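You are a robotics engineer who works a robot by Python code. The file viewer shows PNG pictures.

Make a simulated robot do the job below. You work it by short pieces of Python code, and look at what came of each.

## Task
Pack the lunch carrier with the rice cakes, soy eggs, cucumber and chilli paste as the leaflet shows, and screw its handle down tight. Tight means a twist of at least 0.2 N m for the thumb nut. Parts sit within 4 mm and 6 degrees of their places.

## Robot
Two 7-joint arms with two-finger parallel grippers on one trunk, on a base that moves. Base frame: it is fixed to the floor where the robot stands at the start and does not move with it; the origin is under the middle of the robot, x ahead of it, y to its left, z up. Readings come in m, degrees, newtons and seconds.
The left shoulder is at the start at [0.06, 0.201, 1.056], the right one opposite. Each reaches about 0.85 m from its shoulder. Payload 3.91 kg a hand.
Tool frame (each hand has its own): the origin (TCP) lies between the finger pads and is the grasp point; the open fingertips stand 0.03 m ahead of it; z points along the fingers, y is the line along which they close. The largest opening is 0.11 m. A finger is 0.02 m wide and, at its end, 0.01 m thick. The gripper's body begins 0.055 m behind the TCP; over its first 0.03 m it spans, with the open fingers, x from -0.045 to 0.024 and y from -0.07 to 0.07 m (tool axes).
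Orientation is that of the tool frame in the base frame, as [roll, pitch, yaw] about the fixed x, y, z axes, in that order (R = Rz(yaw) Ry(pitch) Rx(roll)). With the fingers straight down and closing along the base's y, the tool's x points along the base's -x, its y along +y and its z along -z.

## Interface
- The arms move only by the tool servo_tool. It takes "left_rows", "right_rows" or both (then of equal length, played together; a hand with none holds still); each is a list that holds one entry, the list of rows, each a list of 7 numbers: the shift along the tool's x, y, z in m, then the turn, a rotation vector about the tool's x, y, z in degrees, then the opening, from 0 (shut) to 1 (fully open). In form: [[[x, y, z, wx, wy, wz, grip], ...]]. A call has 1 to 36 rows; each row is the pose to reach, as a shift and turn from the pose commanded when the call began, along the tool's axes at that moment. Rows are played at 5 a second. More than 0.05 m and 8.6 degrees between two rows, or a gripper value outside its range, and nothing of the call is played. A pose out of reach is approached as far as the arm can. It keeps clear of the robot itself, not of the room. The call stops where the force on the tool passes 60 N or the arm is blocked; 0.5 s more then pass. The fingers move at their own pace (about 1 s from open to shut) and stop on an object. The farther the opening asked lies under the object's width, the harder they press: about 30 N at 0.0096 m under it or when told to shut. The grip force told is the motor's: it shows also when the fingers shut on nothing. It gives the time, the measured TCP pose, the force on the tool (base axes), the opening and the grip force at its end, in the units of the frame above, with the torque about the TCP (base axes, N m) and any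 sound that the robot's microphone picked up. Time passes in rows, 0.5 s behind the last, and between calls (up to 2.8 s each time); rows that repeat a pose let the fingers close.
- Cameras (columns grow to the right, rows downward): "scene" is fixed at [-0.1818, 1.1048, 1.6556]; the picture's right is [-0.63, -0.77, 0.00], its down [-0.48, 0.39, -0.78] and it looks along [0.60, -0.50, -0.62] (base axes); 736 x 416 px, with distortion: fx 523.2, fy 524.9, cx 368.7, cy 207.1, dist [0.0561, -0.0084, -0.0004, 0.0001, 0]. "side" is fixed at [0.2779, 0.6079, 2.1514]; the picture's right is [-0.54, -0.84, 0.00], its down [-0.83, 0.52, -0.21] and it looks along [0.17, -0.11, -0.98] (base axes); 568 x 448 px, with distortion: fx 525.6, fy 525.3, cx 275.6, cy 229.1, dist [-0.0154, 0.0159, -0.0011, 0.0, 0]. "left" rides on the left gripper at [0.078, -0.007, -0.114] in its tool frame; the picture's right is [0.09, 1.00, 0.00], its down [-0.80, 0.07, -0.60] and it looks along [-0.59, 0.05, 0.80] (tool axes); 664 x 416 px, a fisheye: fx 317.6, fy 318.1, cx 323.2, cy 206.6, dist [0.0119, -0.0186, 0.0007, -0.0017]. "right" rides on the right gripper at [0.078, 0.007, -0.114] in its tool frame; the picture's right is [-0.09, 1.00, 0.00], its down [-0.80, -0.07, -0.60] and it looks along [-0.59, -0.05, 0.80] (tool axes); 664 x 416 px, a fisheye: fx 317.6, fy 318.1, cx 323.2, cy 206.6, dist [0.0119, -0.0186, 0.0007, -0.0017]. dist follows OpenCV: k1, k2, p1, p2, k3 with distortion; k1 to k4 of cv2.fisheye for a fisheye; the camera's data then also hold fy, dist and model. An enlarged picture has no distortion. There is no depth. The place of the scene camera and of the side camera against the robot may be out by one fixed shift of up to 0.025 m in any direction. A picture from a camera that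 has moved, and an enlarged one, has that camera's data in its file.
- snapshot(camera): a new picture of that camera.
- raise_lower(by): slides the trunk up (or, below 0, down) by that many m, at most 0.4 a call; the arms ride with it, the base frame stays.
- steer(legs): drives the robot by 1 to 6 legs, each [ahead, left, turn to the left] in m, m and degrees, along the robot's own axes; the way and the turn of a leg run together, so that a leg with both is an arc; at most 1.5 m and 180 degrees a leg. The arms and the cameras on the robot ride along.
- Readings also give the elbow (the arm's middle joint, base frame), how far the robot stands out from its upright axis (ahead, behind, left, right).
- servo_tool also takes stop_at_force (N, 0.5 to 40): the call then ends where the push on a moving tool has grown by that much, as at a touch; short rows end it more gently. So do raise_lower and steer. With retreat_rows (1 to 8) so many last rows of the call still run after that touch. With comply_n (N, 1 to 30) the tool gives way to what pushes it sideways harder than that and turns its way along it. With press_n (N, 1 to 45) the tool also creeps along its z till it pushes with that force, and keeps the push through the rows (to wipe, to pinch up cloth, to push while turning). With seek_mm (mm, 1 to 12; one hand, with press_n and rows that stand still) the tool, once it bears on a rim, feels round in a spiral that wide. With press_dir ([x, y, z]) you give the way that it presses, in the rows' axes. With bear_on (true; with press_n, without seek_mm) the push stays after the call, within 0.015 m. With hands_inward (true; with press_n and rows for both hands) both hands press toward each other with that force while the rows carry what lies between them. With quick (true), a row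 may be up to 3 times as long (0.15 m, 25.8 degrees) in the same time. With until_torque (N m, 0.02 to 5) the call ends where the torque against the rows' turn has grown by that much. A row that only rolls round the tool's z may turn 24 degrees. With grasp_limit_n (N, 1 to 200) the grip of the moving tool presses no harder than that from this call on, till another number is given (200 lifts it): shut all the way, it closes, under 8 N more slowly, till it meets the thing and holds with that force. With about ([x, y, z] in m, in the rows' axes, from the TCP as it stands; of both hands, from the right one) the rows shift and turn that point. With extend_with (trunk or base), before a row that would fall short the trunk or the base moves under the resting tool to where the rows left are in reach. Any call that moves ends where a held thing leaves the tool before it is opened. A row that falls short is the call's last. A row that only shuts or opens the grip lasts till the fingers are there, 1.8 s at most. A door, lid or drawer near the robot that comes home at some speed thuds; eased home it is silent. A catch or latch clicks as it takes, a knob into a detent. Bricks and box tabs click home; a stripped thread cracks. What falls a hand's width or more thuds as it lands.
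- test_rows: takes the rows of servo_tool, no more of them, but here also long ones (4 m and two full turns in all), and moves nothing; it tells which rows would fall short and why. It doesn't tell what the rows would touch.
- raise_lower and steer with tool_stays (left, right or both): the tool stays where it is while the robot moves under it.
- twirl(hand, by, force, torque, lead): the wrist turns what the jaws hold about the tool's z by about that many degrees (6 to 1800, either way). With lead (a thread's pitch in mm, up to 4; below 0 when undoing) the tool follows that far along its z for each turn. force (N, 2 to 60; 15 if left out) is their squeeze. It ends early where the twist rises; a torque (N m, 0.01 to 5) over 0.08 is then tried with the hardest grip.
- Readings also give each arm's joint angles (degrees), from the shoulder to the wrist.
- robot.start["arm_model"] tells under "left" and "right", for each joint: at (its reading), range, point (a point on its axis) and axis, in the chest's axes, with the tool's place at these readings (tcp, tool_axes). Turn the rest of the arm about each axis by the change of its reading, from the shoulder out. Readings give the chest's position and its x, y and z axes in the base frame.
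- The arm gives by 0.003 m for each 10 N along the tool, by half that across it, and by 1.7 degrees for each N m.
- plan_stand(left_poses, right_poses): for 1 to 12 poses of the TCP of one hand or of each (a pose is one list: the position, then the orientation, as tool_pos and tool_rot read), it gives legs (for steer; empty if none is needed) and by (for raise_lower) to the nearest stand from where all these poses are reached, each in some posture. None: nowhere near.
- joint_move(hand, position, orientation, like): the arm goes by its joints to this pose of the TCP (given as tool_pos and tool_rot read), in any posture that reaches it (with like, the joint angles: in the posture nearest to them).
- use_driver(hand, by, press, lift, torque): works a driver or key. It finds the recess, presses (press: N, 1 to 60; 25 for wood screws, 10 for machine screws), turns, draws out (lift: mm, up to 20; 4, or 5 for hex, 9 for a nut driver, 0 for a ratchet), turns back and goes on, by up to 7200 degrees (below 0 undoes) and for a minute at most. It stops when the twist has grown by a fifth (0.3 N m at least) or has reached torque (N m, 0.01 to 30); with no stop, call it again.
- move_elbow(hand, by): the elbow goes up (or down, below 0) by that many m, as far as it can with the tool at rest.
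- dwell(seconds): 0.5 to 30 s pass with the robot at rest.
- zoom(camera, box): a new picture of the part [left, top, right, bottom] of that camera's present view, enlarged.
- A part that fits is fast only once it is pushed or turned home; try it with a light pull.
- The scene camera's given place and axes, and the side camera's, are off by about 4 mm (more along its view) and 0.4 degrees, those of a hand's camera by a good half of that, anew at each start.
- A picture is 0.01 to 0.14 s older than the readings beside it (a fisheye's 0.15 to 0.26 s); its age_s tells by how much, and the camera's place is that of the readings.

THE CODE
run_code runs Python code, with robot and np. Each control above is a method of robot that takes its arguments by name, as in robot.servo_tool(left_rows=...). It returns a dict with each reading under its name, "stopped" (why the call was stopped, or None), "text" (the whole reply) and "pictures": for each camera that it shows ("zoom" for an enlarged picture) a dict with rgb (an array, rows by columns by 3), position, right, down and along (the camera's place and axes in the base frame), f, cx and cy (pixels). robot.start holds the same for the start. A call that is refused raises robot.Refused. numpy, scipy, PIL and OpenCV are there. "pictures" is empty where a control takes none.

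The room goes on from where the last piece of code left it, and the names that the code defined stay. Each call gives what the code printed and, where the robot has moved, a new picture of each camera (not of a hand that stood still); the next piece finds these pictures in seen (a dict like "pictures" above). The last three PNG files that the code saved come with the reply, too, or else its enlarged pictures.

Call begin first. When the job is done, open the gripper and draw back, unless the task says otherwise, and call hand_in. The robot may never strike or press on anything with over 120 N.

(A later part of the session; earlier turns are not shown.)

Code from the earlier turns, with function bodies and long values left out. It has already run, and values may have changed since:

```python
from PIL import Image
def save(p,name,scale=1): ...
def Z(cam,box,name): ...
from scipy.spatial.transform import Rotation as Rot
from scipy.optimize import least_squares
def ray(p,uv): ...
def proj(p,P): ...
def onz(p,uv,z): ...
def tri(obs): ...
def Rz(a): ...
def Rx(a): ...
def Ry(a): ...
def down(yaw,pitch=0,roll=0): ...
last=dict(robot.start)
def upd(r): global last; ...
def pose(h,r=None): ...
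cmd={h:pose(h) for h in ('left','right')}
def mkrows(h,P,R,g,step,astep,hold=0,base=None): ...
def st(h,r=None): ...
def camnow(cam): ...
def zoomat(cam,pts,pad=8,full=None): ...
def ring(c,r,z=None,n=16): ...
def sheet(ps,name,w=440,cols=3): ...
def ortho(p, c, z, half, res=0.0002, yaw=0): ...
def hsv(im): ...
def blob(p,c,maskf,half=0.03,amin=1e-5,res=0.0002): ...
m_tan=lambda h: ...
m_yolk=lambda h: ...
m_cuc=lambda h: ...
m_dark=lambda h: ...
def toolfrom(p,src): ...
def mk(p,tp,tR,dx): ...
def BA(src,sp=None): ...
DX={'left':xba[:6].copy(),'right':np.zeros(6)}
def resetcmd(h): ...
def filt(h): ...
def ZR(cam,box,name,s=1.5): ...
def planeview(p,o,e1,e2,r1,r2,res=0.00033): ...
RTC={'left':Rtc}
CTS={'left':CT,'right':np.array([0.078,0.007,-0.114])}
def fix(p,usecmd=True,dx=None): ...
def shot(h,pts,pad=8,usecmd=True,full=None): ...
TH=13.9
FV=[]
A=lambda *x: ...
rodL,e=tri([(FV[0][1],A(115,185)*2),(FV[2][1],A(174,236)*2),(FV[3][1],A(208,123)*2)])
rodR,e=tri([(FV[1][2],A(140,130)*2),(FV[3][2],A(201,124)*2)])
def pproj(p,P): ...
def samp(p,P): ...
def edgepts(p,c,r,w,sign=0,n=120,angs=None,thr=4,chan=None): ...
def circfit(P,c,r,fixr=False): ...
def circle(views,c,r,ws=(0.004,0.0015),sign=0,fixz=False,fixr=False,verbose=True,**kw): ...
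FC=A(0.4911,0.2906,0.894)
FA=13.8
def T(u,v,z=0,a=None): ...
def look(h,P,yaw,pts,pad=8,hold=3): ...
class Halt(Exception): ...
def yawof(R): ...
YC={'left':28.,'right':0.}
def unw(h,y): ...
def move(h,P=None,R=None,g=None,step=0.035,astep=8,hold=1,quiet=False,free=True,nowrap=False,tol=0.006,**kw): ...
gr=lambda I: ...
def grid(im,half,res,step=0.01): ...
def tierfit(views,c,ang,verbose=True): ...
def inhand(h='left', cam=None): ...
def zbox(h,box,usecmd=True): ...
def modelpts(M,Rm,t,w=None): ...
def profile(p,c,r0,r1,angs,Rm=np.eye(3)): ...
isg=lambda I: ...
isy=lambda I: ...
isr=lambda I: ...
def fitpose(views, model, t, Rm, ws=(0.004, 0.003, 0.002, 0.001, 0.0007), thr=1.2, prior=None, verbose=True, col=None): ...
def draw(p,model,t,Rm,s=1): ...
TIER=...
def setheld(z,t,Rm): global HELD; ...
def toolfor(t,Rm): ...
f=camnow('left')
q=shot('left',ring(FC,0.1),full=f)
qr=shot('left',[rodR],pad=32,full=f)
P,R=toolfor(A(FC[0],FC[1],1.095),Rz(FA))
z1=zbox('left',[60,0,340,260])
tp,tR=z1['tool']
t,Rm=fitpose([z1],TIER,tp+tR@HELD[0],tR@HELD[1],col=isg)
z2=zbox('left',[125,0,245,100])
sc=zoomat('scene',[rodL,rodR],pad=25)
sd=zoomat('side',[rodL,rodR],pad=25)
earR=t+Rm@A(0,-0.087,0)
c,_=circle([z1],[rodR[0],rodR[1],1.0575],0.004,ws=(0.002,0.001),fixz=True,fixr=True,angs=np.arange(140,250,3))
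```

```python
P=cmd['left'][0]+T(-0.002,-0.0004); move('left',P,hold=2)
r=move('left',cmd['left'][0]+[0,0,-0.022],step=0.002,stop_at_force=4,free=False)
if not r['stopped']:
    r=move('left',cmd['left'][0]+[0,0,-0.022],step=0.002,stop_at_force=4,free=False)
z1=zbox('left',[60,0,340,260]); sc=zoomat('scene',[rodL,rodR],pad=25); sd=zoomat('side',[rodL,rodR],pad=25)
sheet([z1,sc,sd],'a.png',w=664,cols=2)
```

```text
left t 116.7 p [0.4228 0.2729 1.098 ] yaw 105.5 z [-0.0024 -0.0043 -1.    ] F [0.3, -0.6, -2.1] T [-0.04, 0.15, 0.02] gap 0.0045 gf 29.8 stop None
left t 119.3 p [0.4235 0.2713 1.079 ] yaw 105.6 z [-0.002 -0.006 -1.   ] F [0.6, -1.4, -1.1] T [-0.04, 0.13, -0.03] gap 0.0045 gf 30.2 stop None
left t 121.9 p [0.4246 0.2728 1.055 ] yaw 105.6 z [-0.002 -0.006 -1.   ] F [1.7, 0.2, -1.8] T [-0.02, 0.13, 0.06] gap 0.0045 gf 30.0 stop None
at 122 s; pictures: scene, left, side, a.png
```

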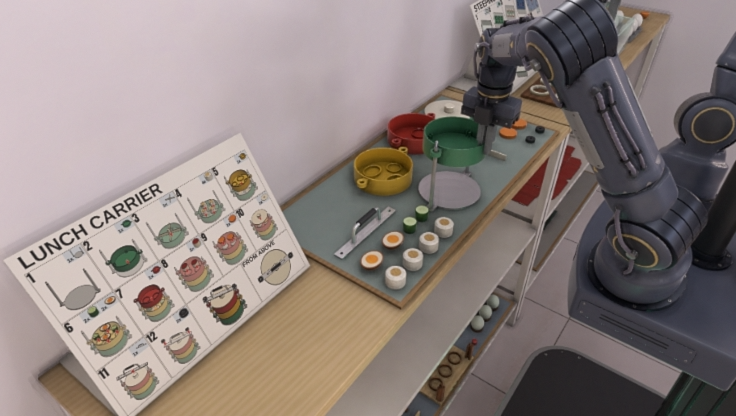

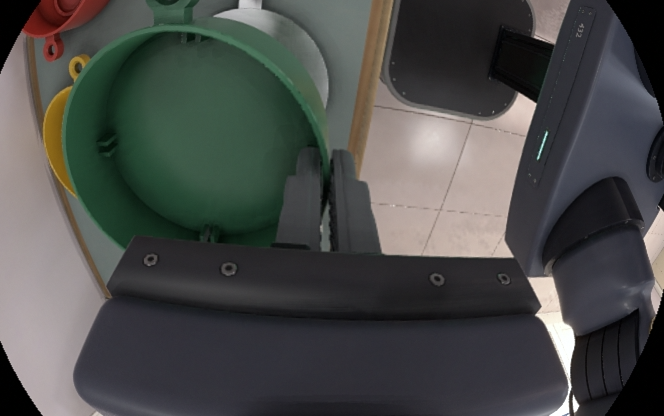

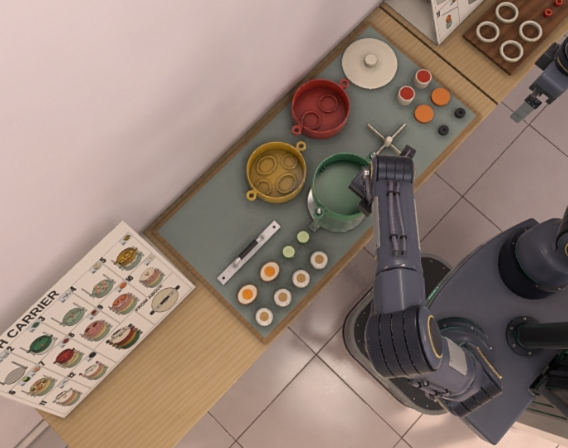

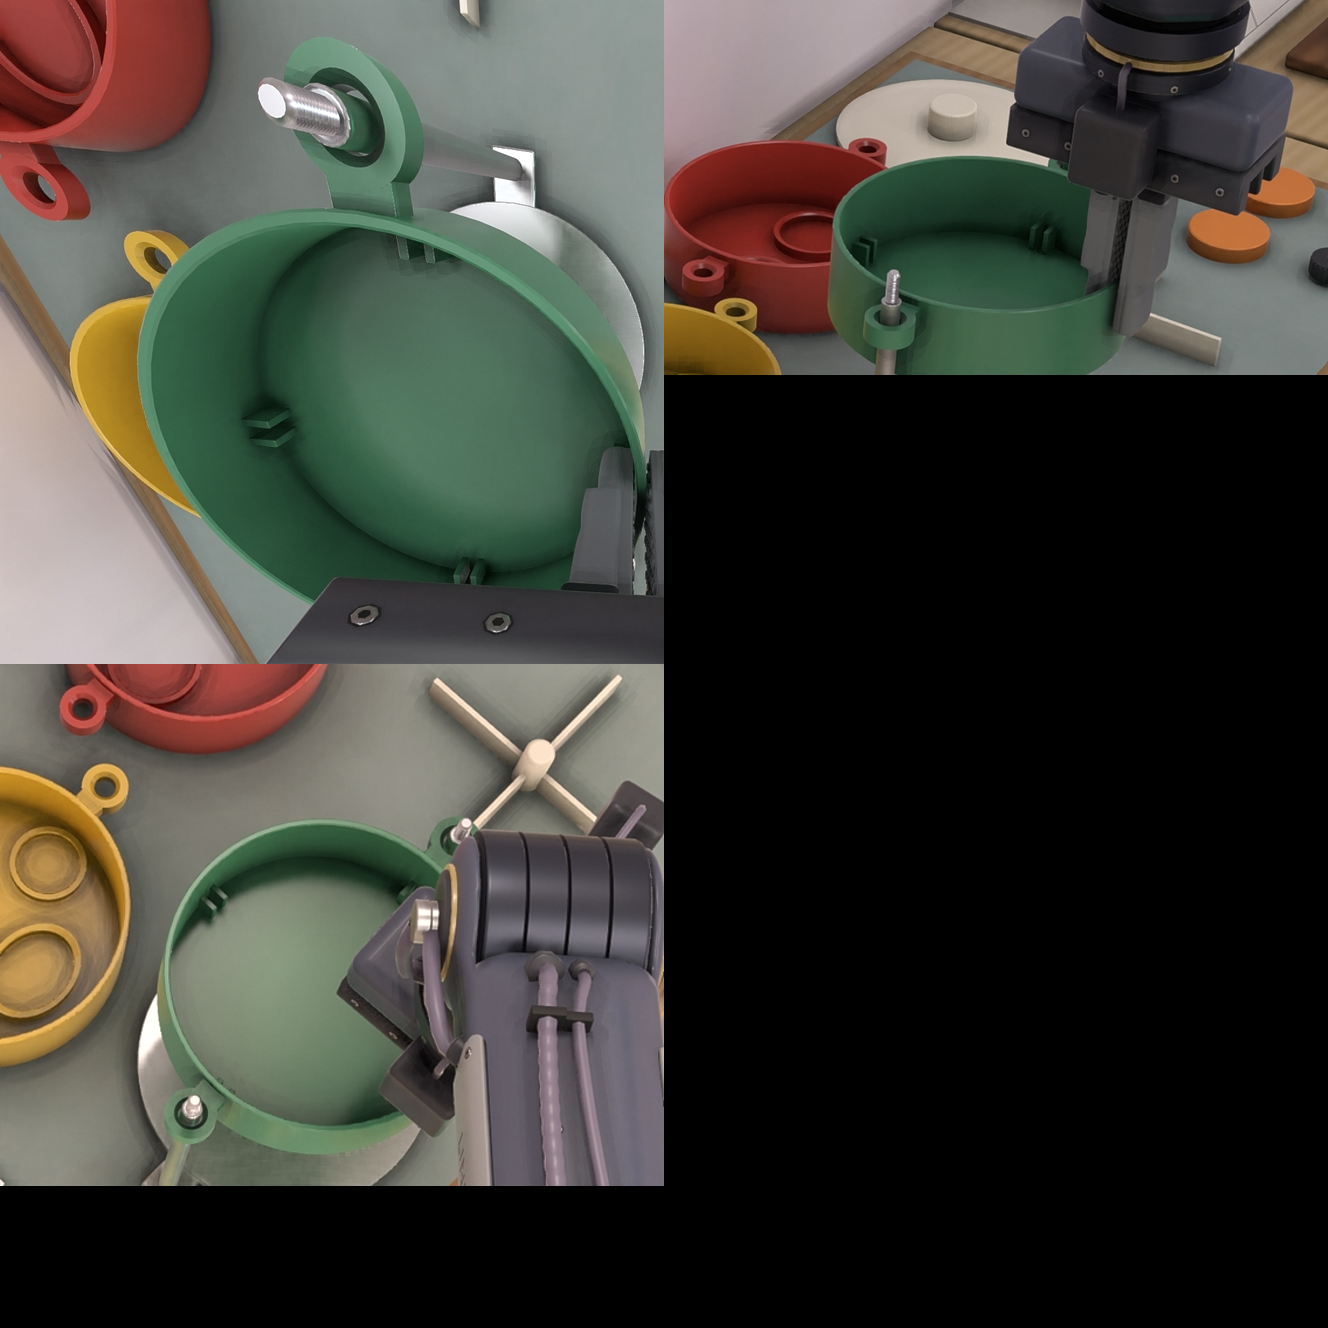

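```python
def dz(h,d,**kw): return move(h,cmd[h][0]+[0,0,d],**kw)
def toz(h,z,**kw): return move(h,[cmd[h][0][0],cmd[h][0][1],z],**kw)
r=toz('left',1.0,step=0.004,stop_at_force=5,free=False)
if not r['stopped']: r=toz('left',0.952,step=0.004,stop_at_force=5,free=False)
if not r['stopped']: r=toz('left',0.938,step=0.001,stop_at_force=3,free=False)
r=upd(robot.dwell(seconds=1)); print(r['left_mean force'],r['left_torque'])
z1=zbox('left',[60,0,340,260]); sc=zoomat('scene',np.r_[ring(FC,0.1),[rodL,rodR]],pad=10)
tp,tR=z1['tool']; t,Rm=fitpose([z1],TIER,tp+tR@HELD[0],tR@HELD[1],col=isg)
sheet([z1,sc],'a.png',w=664,cols=2)
```

```text
left t 125.1 p [0.4237 0.2722 0.9992] yaw 105.6 z [-0.002 -0.006 -1.   ] F [-0.6, -0.4, -1.7] T [-0.05, 0.16, 0.01] gap 0.0045 gf 30.2 stop None
left t 127.9 p [0.4243 0.2714 0.9523] yaw 105.6 z [-0.0024 -0.0043 -1.    ] F [0.2, 0.5, -1.5] T [-0.04, 0.11, -0.01] gap 0.0045 gf 30.2 stop None
left t 130.4 p [0.423  0.2721 0.9461] yaw 105.6 z [-0.0007 -0.0038 -1.    ] F [-0.1, -0.4, -1.1] T [0.02, 0.08, -0.04] gap 0.0045 gf 30.3 stop stopped in row 10 (left hand): the force on the tool changed by as much as was asked; the commanded pose now lies on the row's line, as far along as the tool got
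[0.64, 0.66, -1.18] [0.02, 0.08, -0.01]
pose [0.4906 0.2904 0.9411] rpy [ 0.11  0.05 14.09] inl 203 / 271 rms 0.100
at 131 s; pictures: scene, left, side, a.png
```

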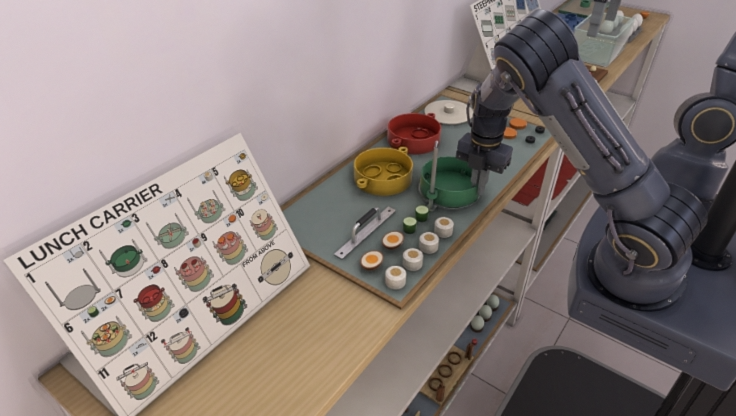

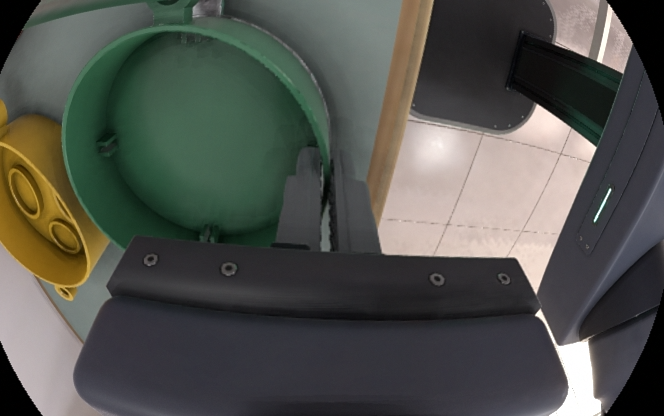

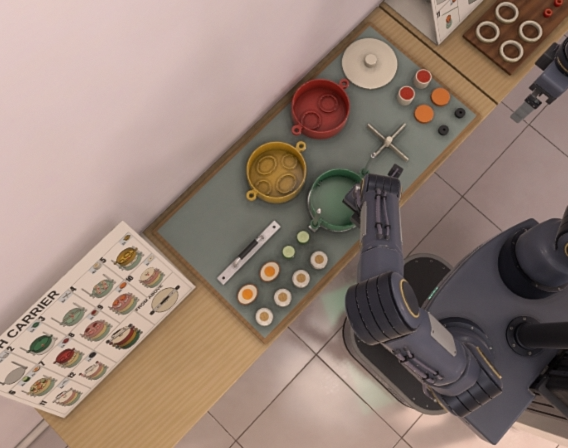

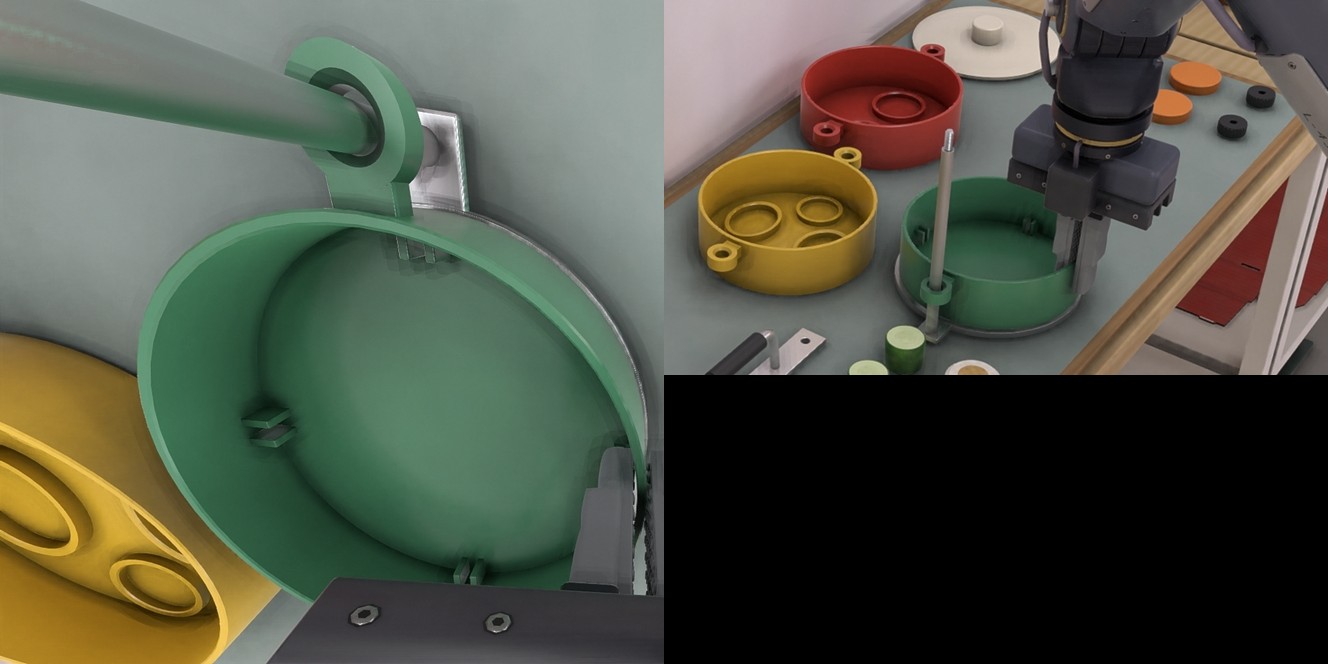

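```python
move('left',g=0.15,hold=3,free=False)
toz('left',0.99,step=0.01,stop_at_force=5); toz('left',1.15,step=0.03)
move('left',[0.36,0.55,1.17],TH,g=1)
YC['right']=18.
RC=A(0.565,-0.04,0.90); CALR=[]
for yaw,P in [(TH,RC+[-0.01,0,0.24]),(TH-65,RC+[0,0.0,0.24]),(TH-130,RC+[0.0,0.0,0.24]),(TH,RC+[-0.01,0,0.33]),(TH+65,RC+[0,0,0.24]),(TH+130,RC+[0,0,0.24]),(TH,RC+[-0.08,0,0.24])]:
    CALR.append(look('right',P,yaw,ring(RC,0.11),pad=2)); st('right'); print(last['right_joint angles'])
sheet(CALR,'a.png')
```

```text
left t 132.7 p [0.4227 0.2721 0.9458] yaw 105.6 z [-0.0007 -0.0038 -1.    ] F [0.6, 0.1, -0.4] T [-0.02, 0.02, -0.02] gap 0.0165 gf 0.1 stop None
left t 134.8 p [0.424  0.272  0.9906] yaw 105.5 z [-0.0007 -0.0038 -1.    ] F [0.1, 0.7, 0.5] T [0.03, 0.0, -0.01] gap 0.0165 gf 0.0 stop None
left t 136.6 p [0.4225 0.2716 1.1506] yaw 105.5 z [-0.0007 -0.0038 -1.    ] F [0.3, -0.3, 0.4] T [0.01, -0.03, 0.01] gap 0.0165 gf 0.0 stop None
left t 140.0 p [0.3594 0.5497 1.1681] yaw 13.6 z [ 0.0021 -0.0013 -1.    ] F [-1.3, -0.1, 0.0] T [0.0, 0.0, 0.03] gap 0.1099 gf 0.0 stop None
right t 142.5 p [ 0.5522 -0.0405  1.1396] yaw 13.8 z [-0.0017 -0.0004 -1.    ] F [-0.2, -0.9, 0.0] T [-0.01, 0.01, 0.03] gap 0.1099 gf 0.1 stop None
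[-3.9, 18.7, -4.4, 83.6, -19.1, 78.3, 3.7]
right t 145.6 p [ 0.5651 -0.0411  1.1405] yaw -51.1 z [-0.0027 -0.0022 -1.    ] F [0.3, -0.3, 1.0] T [0.03, -0.02, -0.01] gap 0.1099 gf 0.1 stop None
[-10.6, 20.9, -14.5, 80.5, -15.1, 78.6, 64.9]
right t 148.7 p [ 0.5652 -0.0407  1.1405] yaw -116.2 z [ 0.0023  0.0008 -1.    ] F [-0.8, -0.5, 0.4] T [0.02, 0.01, 0.0] gap 0.1099 gf 0.0 stop None
[-18.6, 21.8, -25.7, 80.9, -10.8, 77.3, 126.9]
right t 153.6 p [ 0.5552 -0.041   1.2304] yaw 14.0 z [-0.0038  0.0008 -1.    ] F [-0.8, -0.1, 0.8] T [0.02, 0.02, -0.04] gap 0.1099 gf 0.0 stop None
[-8.2, 18.0, -5.1, 68.5, -18.4, 94.6, 1.9]
right t 156.7 p [ 0.5652 -0.0412  1.1399] yaw 78.6 z [-0.0003 -0.0017 -1.    ] F [0.7, -0.2, -0.3] T [-0.01, 0.01, 0.05] gap 0.1099 gf 0.2 stop None
[1.8, 20.4, 2.7, 80.9, -21.4, 79.7, -59.9]
right t 159.8 p [ 0.5662 -0.0404  1.14  ] yaw 143.9 z [ 0.0024  0.0004 -1.    ] F [-0.4, 0.7, -0.1] T [-0.03, 0.0, -0.03] gap 0.1099 gf 0.1 stop None
[8.8, 20.7, 12.6, 81.0, -24.8, 80.7, -122.6]
right t 164.5 p [ 0.4851 -0.0388  1.1404] yaw 14.0 z [ 0.0021 -0.0013 -1.    ] F [0.0, -0.4, -0.8] T [-0.02, -0.03, 0.0] gap 0.1099 gf 0.0 stop None
[-4.9, 8.0, -1.6, 98.1, -20.6, 75.8, 8.6]
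at 165 s; pictures: scene, right, left, side, a.png
```

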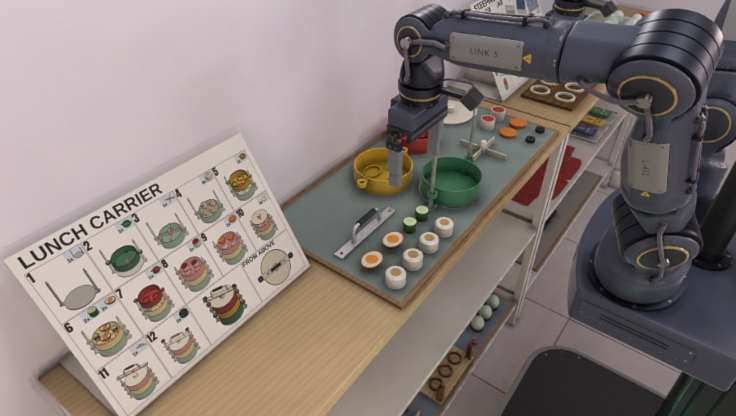

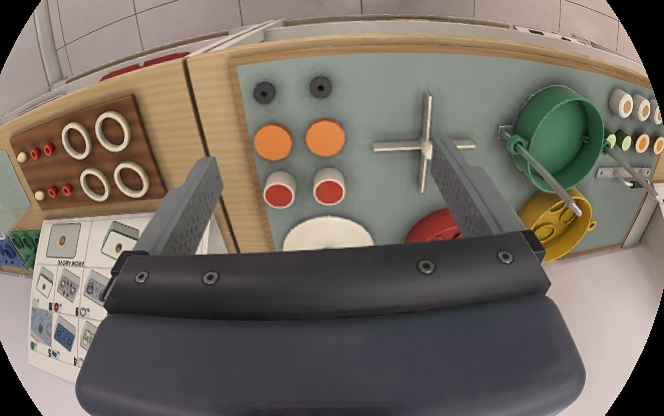

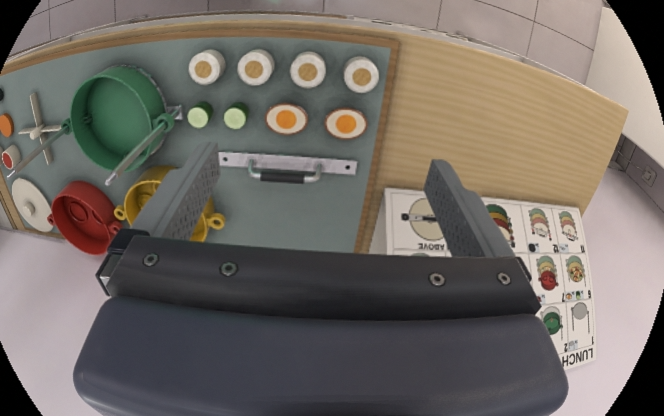

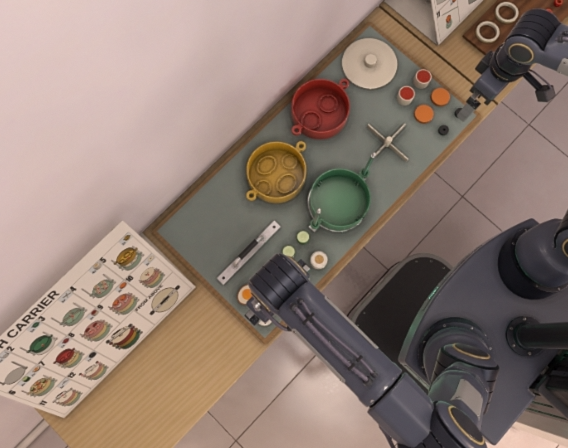

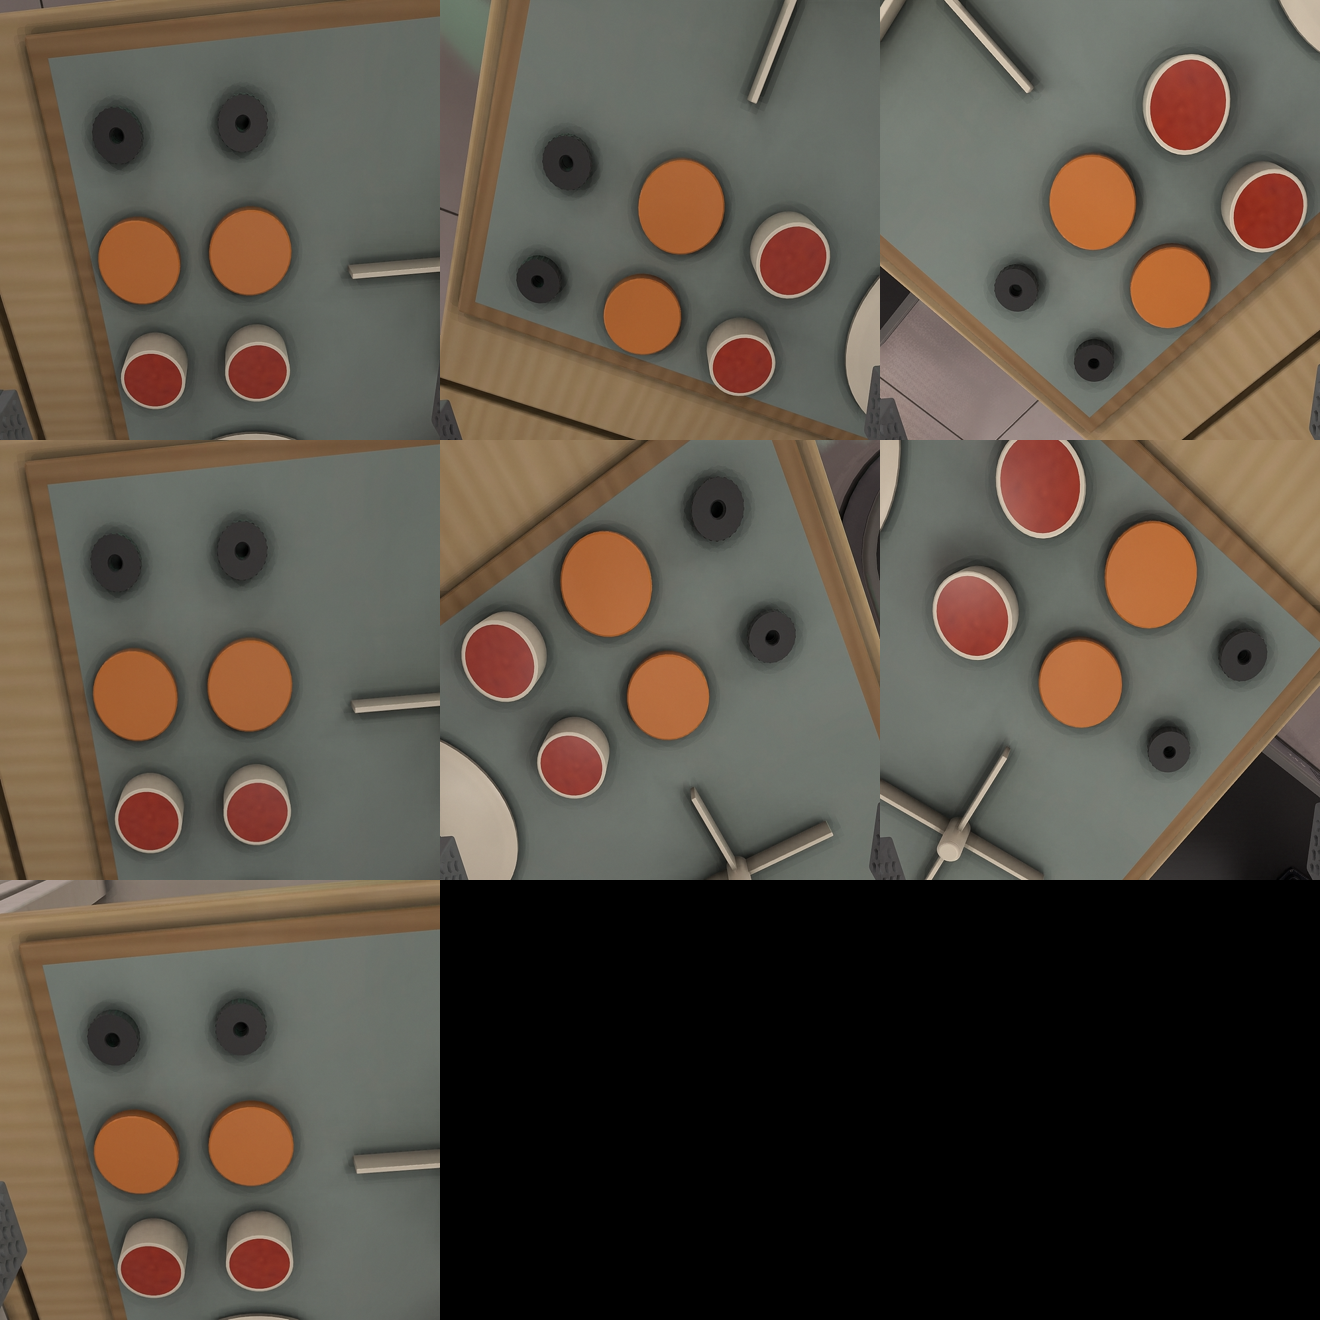

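```python
k=664/440
gr_=[((257,372),0.919,0.017,1),((153,380),0.919,0.017,1),((250,252),0.898,0.023,-1),((139,262),0.898,0.023,-1),((242,122),0.90,0.0032,1),((116,135),0.90,0.0032,1)]
XR=np.array([onz(CALR[0],A(*uv)*k,z) for uv,z,r,s in gr_]); RR=[x[2] for x in gr_]
m_red=lambda h:((h[...,0]<7)|(h[...,0]>170))&(h[...,1]>90)
m_or=lambda h:(h[...,0]>6)&(h[...,0]<17)&(h[...,1]>150)&(h[...,2]>150)
def feat(p,j):
    X=XR[j]
    if j<4:
        b=blob(p,X,m_red if j<2 else m_or,0.032,amin=3e-4)
    else:
        b=blob(p,X,lambda h:h[...,2]<38,0.009,amin=8e-6,res=0.0001)
    return b
for it in range(2):
    OBR=[]
    for i,p in enumerate(CALR):
        for j in range(6):
            b=feat(p,j)
            if b is not None and b[0]<0.01: OBR.append((i,j,pproj(p,b[1]),b[2]))
    for j in range(6):
        o=[(CALR[i],uv) for i,jj,uv,r in OBR if jj==j]
        if len(o)>1:
            X,e=tri(o); XR[j]=X
            if it: print(j,X,(e*1000).round(1),np.round([r*1000 for i,jj,uv,r in OBR if jj==j],1))
def BA2(views,obs,X0,h,sp=(0.0005,0.0013),wt=None):
    n=len(X0)
    def f(x):
        dx=x[:6];X=x[6:6+3*n].reshape(-1,3); e=x[6+3*n:].reshape(-1,6)
        res=[dx[:3]/0.002*0.0001,dx[3:]/0.004*0.0001,(e[:,:3]/sp[0]*0.0001).ravel(),(e[:,3:]/sp[1]*0.0001).ravel()]
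        Q=[]
        for p,ee in zip(views,e):
            tp=p['tool'][0]+ee[:3]; tR=Rot.from_rotvec(ee[3:]).as_matrix()@p['tool'][1]
            q=dict(p); Rc=tR@Rot.from_rotvec(dx[3:6]).as_matrix()@RTC[h]; q['position']=tp+tR@(CTS[h]+dx[:3]); q['right'],q['down'],q['along']=Rc.T; Q.append(q)
        for i,j,uv,r in obs:
            o,d=ray(Q[i],uv); v=X[j]-o; res.append((v-d*(v@d))*(1 if wt is None else wt[j]))
        return np.concatenate(res)
    s=least_squares(f,np.concatenate([np.zeros(6),X0.ravel(),np.zeros(6*len(views))]),x_scale=1e-3); rr=s.fun[-3*len(obs):]
    print('rms mm',np.sqrt((rr**2).sum()/len(obs))*1000,'dx mm',s.x[:3]*1000,'deg',np.degrees(s.x[3:6]),'cost',s.cost/1e-8)
    e=s.x[6+3*n:].reshape(-1,6); print(np.c_[e[:,:3]*1000,np.degrees(e[:,3:])].round(2)); print(s.x[6:6+3*n].reshape(-1,3))
    return s.x[:6],s.x[6:6+3*n].reshape(-1,3)
dxr,XR2=BA2(CALR,OBR,XR,'right',wt=[1,1,.7,.7,.4,.4])
```

```text
0 [ 0.6318 -0.0087  0.9149] [1.1 0.9 1.4 1.4 1.1 1.3 1. ] [18.2 18.2 18.2 18.1 18.1 18.1 18.2]
1 [ 0.6472 -0.0726  0.9155] [0.8 0.8 1.6 1.4 1.1 0.7] [18.1 18.1 18.2 18.1 18.1 18.1]
2 [ 0.5674 -0.0242  0.8939] [1.2 0.9 1.4 1.4 1.2 1.4 1.1] [23.6 23.6 23.8 23.5 23.7 23.7 23.7]
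3 [ 0.5829 -0.0885  0.8939] [1.1 0.9 1.4 1.6 1.1 1.4 1. ] [23.6 23.6 23.8 23.5 23.7 23.7 23.6]
4 [ 0.5042 -0.0401  0.8976] [0.9 0.9] [3.9 3.8]
rms mm 0.0207158393482252 dx mm [-0.9028 -0.478  -0.0015] deg [ 0.1293 -0.0948 -0.0433] cost 2.842723669529683
[[ 0.36 -0.19 -0.18 -0.02 -0.03  0.  ]
 [ 0.   -0.08  0.06 -0.01 -0.    0.  ]
 [ 0.18  0.3  -0.04  0.03 -0.01 -0.01]
 [-0.01 -0.25 -0.08 -0.03  0.    0.01]
 [-0.04 -0.03  0.16  0.01  0.   -0.02]
 [-0.31  0.    0.13 -0.    0.03  0.01]
 [-0.18  0.25 -0.05  0.02  0.01  0.02]]
[[ 0.6307 -0.0095  0.9209]
 [ 0.6461 -0.0727  0.9208]
 [ 0.5673 -0.0249  0.9002]
 [ 0.5827 -0.0881  0.9002]
 [ 0.5045 -0.0402  0.9042]
 [-0.2654  0.2649  3.3788]]
at 165 s; pictures: none, as the robot has not moved
```

```python
DX['right']=dxr.copy(); CALR=[fix(p) for p in CALR]
XC=A(0.545,0.105,0.905); XV=[]
for yaw,P in [(TH,XC+T(0.0,0,0.21)),(TH+60,XC+T(0,-0.03,0.21)),(TH-60,XC+T(0,0.0,0.22))]:
    XV.append(look('right',P,yaw,ring(XC,0.075),pad=2))
GV2=[]
for yaw,P in [(TH,FC+T(-0.02,0,0.25)),(TH+70,FC+T(0,-0.05,0.25))]:
    GV2.append(look('right',P,yaw,np.r_[ring(FC,0.1,0.94),ring(FC,0.075)],pad=2))
for p in GV2: fitpose([p],TIER,FC+[0,0,0.046],Rz(FA),col=isg)
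tG,RG=fitpose(GV2,TIER,FC+[0,0,0.046],Rz(FA),col=isg)
sheet(XV+GV2,'a.png',w=664,cols=2)
```

```text
pose [0.4904 0.2898 0.9434] rpy [ 0.28  0.09 13.83] inl 328 / 499 rms 0.118
pose [0.4907 0.2891 0.9424] rpy [ 0.01 -0.08 13.73] inl 313 / 469 rms 0.113
pose [0.4906 0.2893 0.9418] rpy [ 0.39 -0.85 13.81] inl 469 / 979 rms 0.141
at 181 s; pictures: scene, right, side, a.png
```

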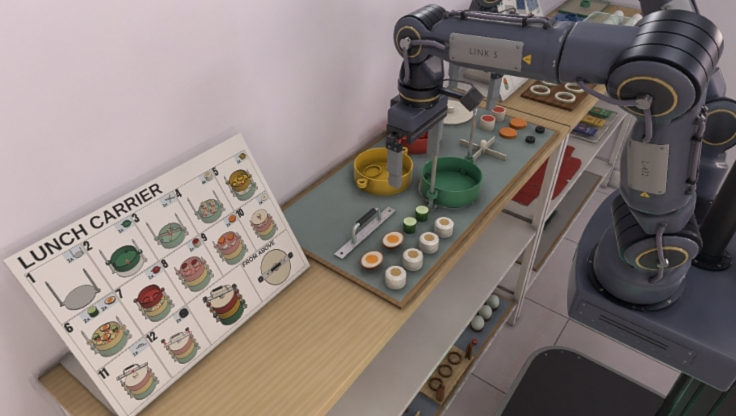

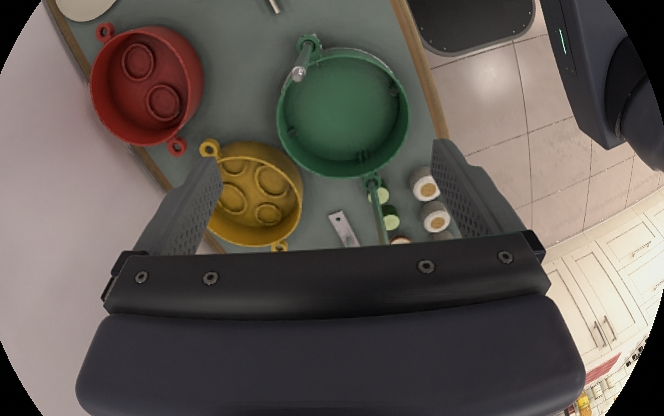

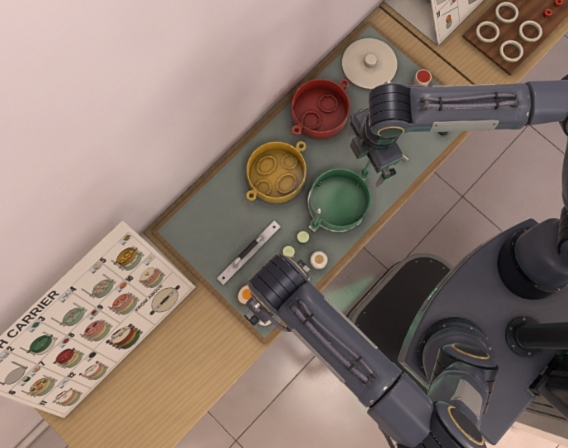

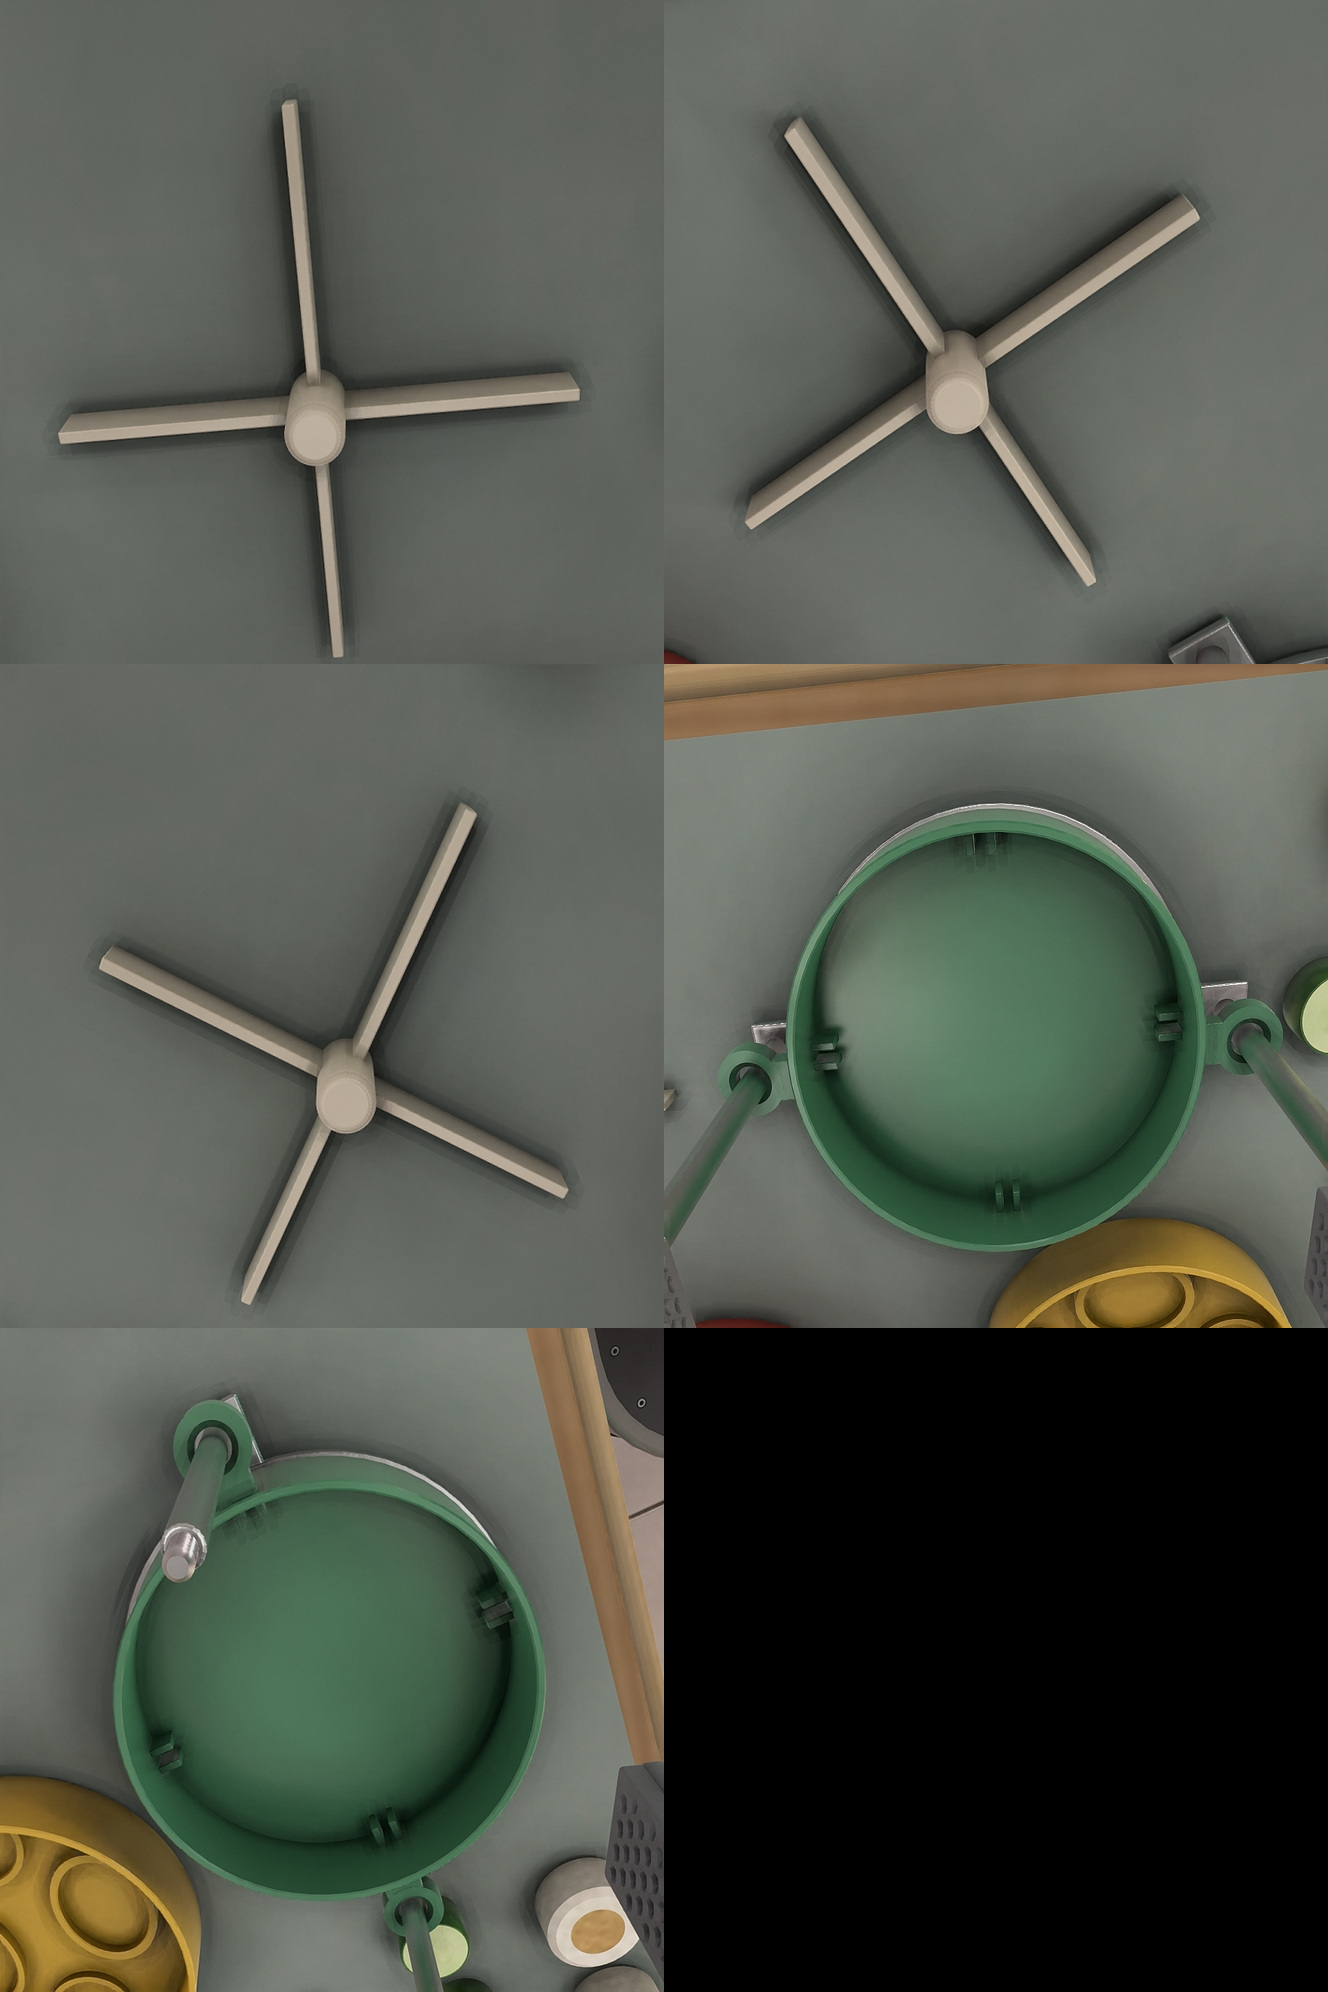

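```python
DX['right'][2]=0.0012
XV=[fix(p) for p in XV]; GV2=[fix(p) for p in GV2]; CALR=[fix(p) for p in CALR]
ends={'near':[(288,104),(1197-664,214),(103,966-664)],'left':[(579,394),(1091-664,584),(470,812-664)],'far':[(338,657),(749-664,526),(566,1194-664)],'right':[(60,438),(790-664,131),(246,1302-664)],'knob':[(315,434),(957-664,402),(345,1103-664)]}
XE={}
for n,uv in ends.items():
    X,e=tri(list(zip(XV,uv))); XE[n]=X; print(n,X,(e*1000).round(2))
for a,b in (('far','near'),('left','right')):
    d=XE[a]-XE[b]; print(np.linalg.norm(d),np.degrees(np.arctan2(d[1],d[0])),(XE[a]+XE[b])/2)
XC=(XE['far']+XE['near']+XE['left']+XE['right'])/4
Image.fromarray(grid(ortho(XV[0],XC,XC[2],0.075,0.00015,TH)[0],0.075,0.00015,0.005)).save('a.png')
Image.fromarray(grid(ortho(GV2[0],tG,0.9105,0.075,0.00015,TH)[0],0.075,0.00015,0.005)).save('b.png')
circle(XV,XE['knob'],0.007,ws=(0.0012,0.0006),thr=1.)
```

```text
near [0.4881 0.0843 0.907 ] [0.57 0.24 0.44]
left [0.5369 0.1646 0.9079] [0.36 0.58 0.31]
far [0.6173 0.1159 0.9076] [0.5  0.42 0.33]
right [0.5687 0.0352 0.9059] [0.39 0.32 0.33]
knob [0.5527 0.1    0.9232] [0.31 0.53 0.35]
0.1330619425923136 13.756916254254142 [0.5527 0.1001 0.9073]
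0.13333374488460667 103.81966807216237 [0.5528 0.0999 0.9069]
circle [0.5526 0.1001 0.9261] r 0.0068 inl 290 / 360
   per view [(0.2, -0.24, -0.17), (0.26, 0.22, -0.08), (-0.13, 0.07, -0.1)]
at 181 s; pictures: a.png, b.png
```

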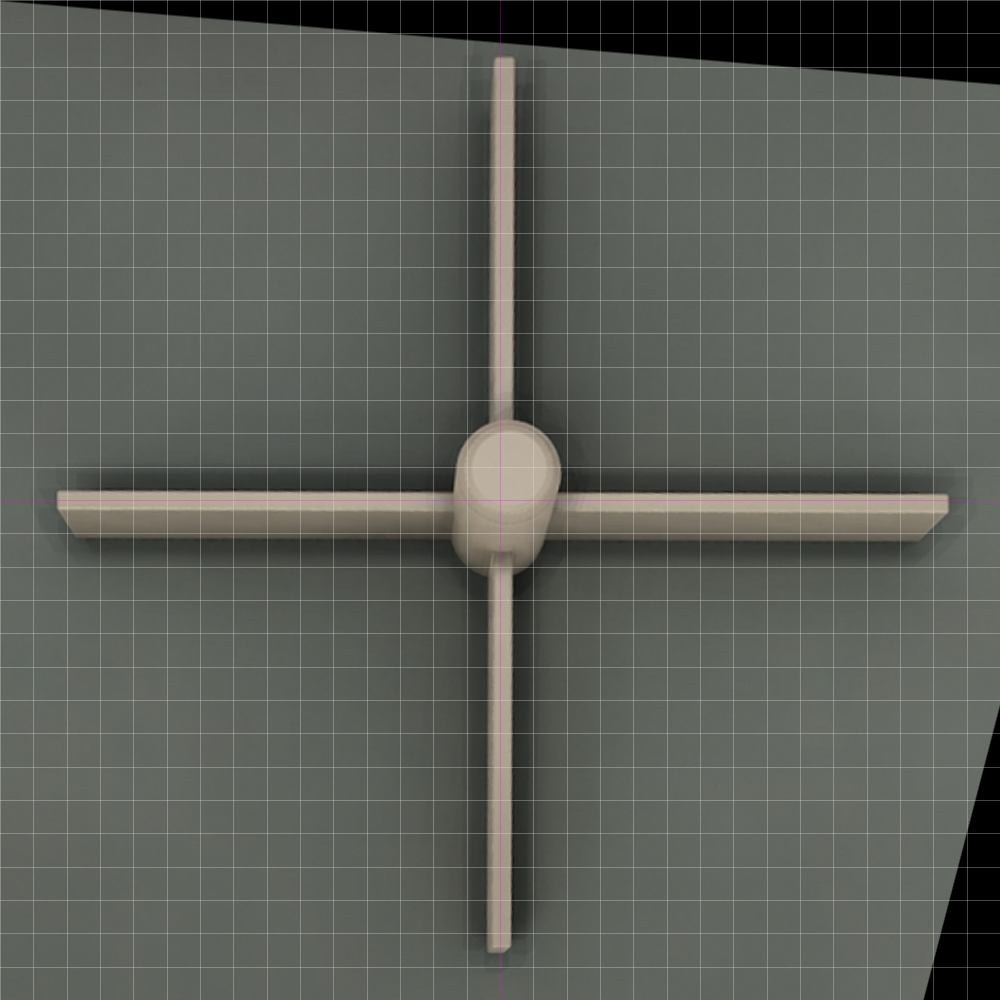

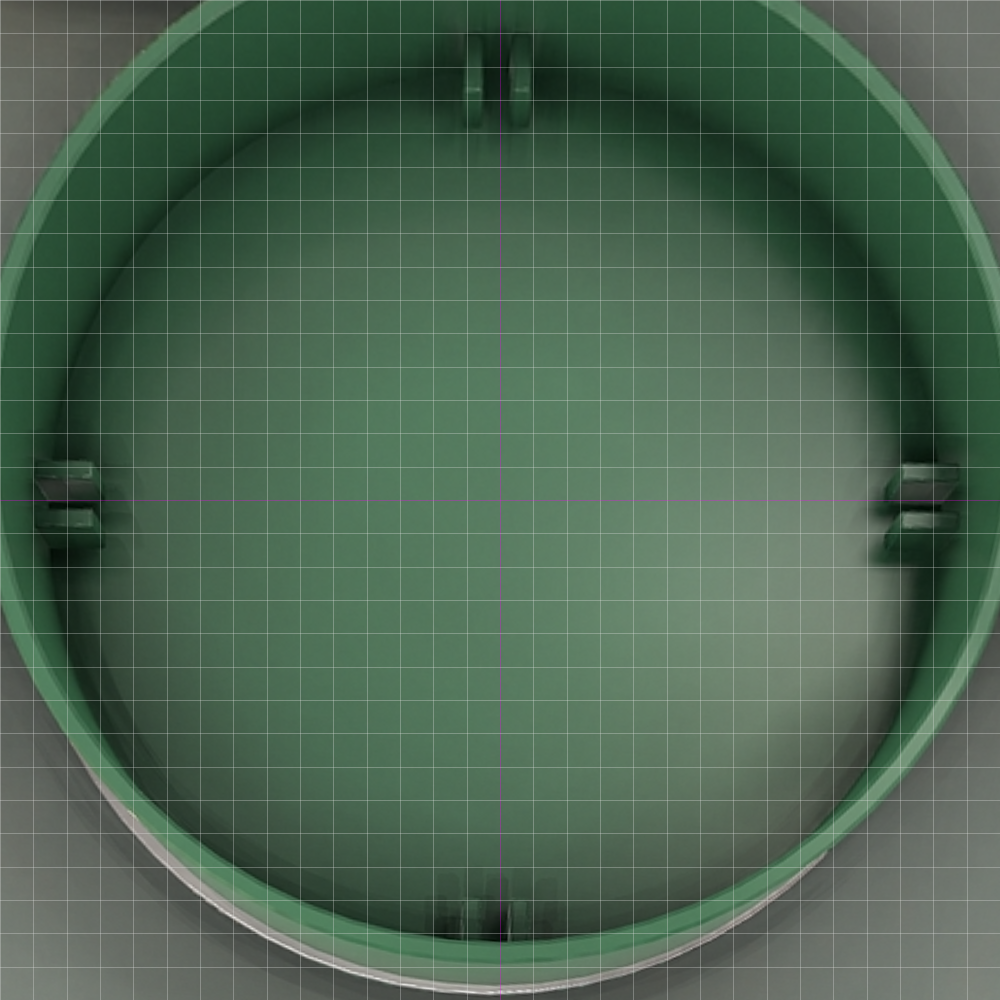

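```python
XC=A(0.5527,0.100,0.906); XA=13.8
move('right',[0.50,0.16,1.15],TH+20,g=0.3)
p=look('right',[XC[0],XC[1],1.06],XA,ring(XC,0.075),pad=2)
c,_=circle([p],[XC[0],XC[1],0.9255],0.0068,ws=(0.003,0.0012,0.0006),thr=1.,fixz=True,fixr=True)
save(p,'a.png')
assert np.linalg.norm(c[:2]-XC[:2])<0.002
move('right',[XC[0],XC[1],0.97],XA,step=0.02)
r=move('right',[XC[0],XC[1],0.9395],XA,step=0.004,hold=2,stop_at_force=4); assert not r['stopped']
move('right',g=0.17,hold=2,grasp_limit_n=18); move('right',g=0.0,hold=5,free=False)
dz('right',0.03,step=0.006,hold=3); upd(robot.dwell(seconds=0.6))
zx=zbox('right',[180,0,480,260]); save(zx,'b.png')
```

```text
right t 183.4 p [0.501  0.1591 1.1506] yaw 34.1 z [-0.0005  0.0039 -1.    ] F [-0.5, 1.4, 0.2] T [-0.05, -0.01, 0.03] gap 0.0327 gf 0.2 stop None
circle [0.5532 0.0994 0.9255] r 0.0068 inl 108 / 120
right t 187.2 p [0.5523 0.1006 0.9696] yaw 13.8 z [-0.  0. -1.] F [0.3, -0.1, -0.8] T [0.0, 0.0, 0.0] gap 0.0327 gf 0.0 stop None
right t 189.3 p [0.5528 0.0987 0.9397] yaw 13.8 z [-0.  0. -1.] F [-1.1, 0.5, 1.0] T [0.01, -0.01, 0.01] gap 0.0327 gf 0.1 stop None
right t 191.4 p [0.5529 0.0989 0.9395] yaw 13.8 z [-0.0004  0.0017 -1.    ] F [-0.1, 0.1, 0.5] T [0.0, 0.04, -0.02] gap 0.0187 gf 0.0 stop None
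right t 192.9 p [0.553  0.099  0.9401] yaw 13.8 z [-0.0021  0.0013 -1.    ] F [0.1, -0.4, -0.5] T [-0.01, -0.03, 0.0] gap 0.0138 gf 17.9 stop None
right t 194.6 p [0.5522 0.1008 0.9711] yaw 13.8 z [-0.0021  0.0013 -1.    ] F [0.3, 0.1, 0.1] T [0.02, 0.02, -0.05] gap 0.0138 gf 17.9 stop None
at 195 s; pictures: scene, right, side, a.png, b.png
```

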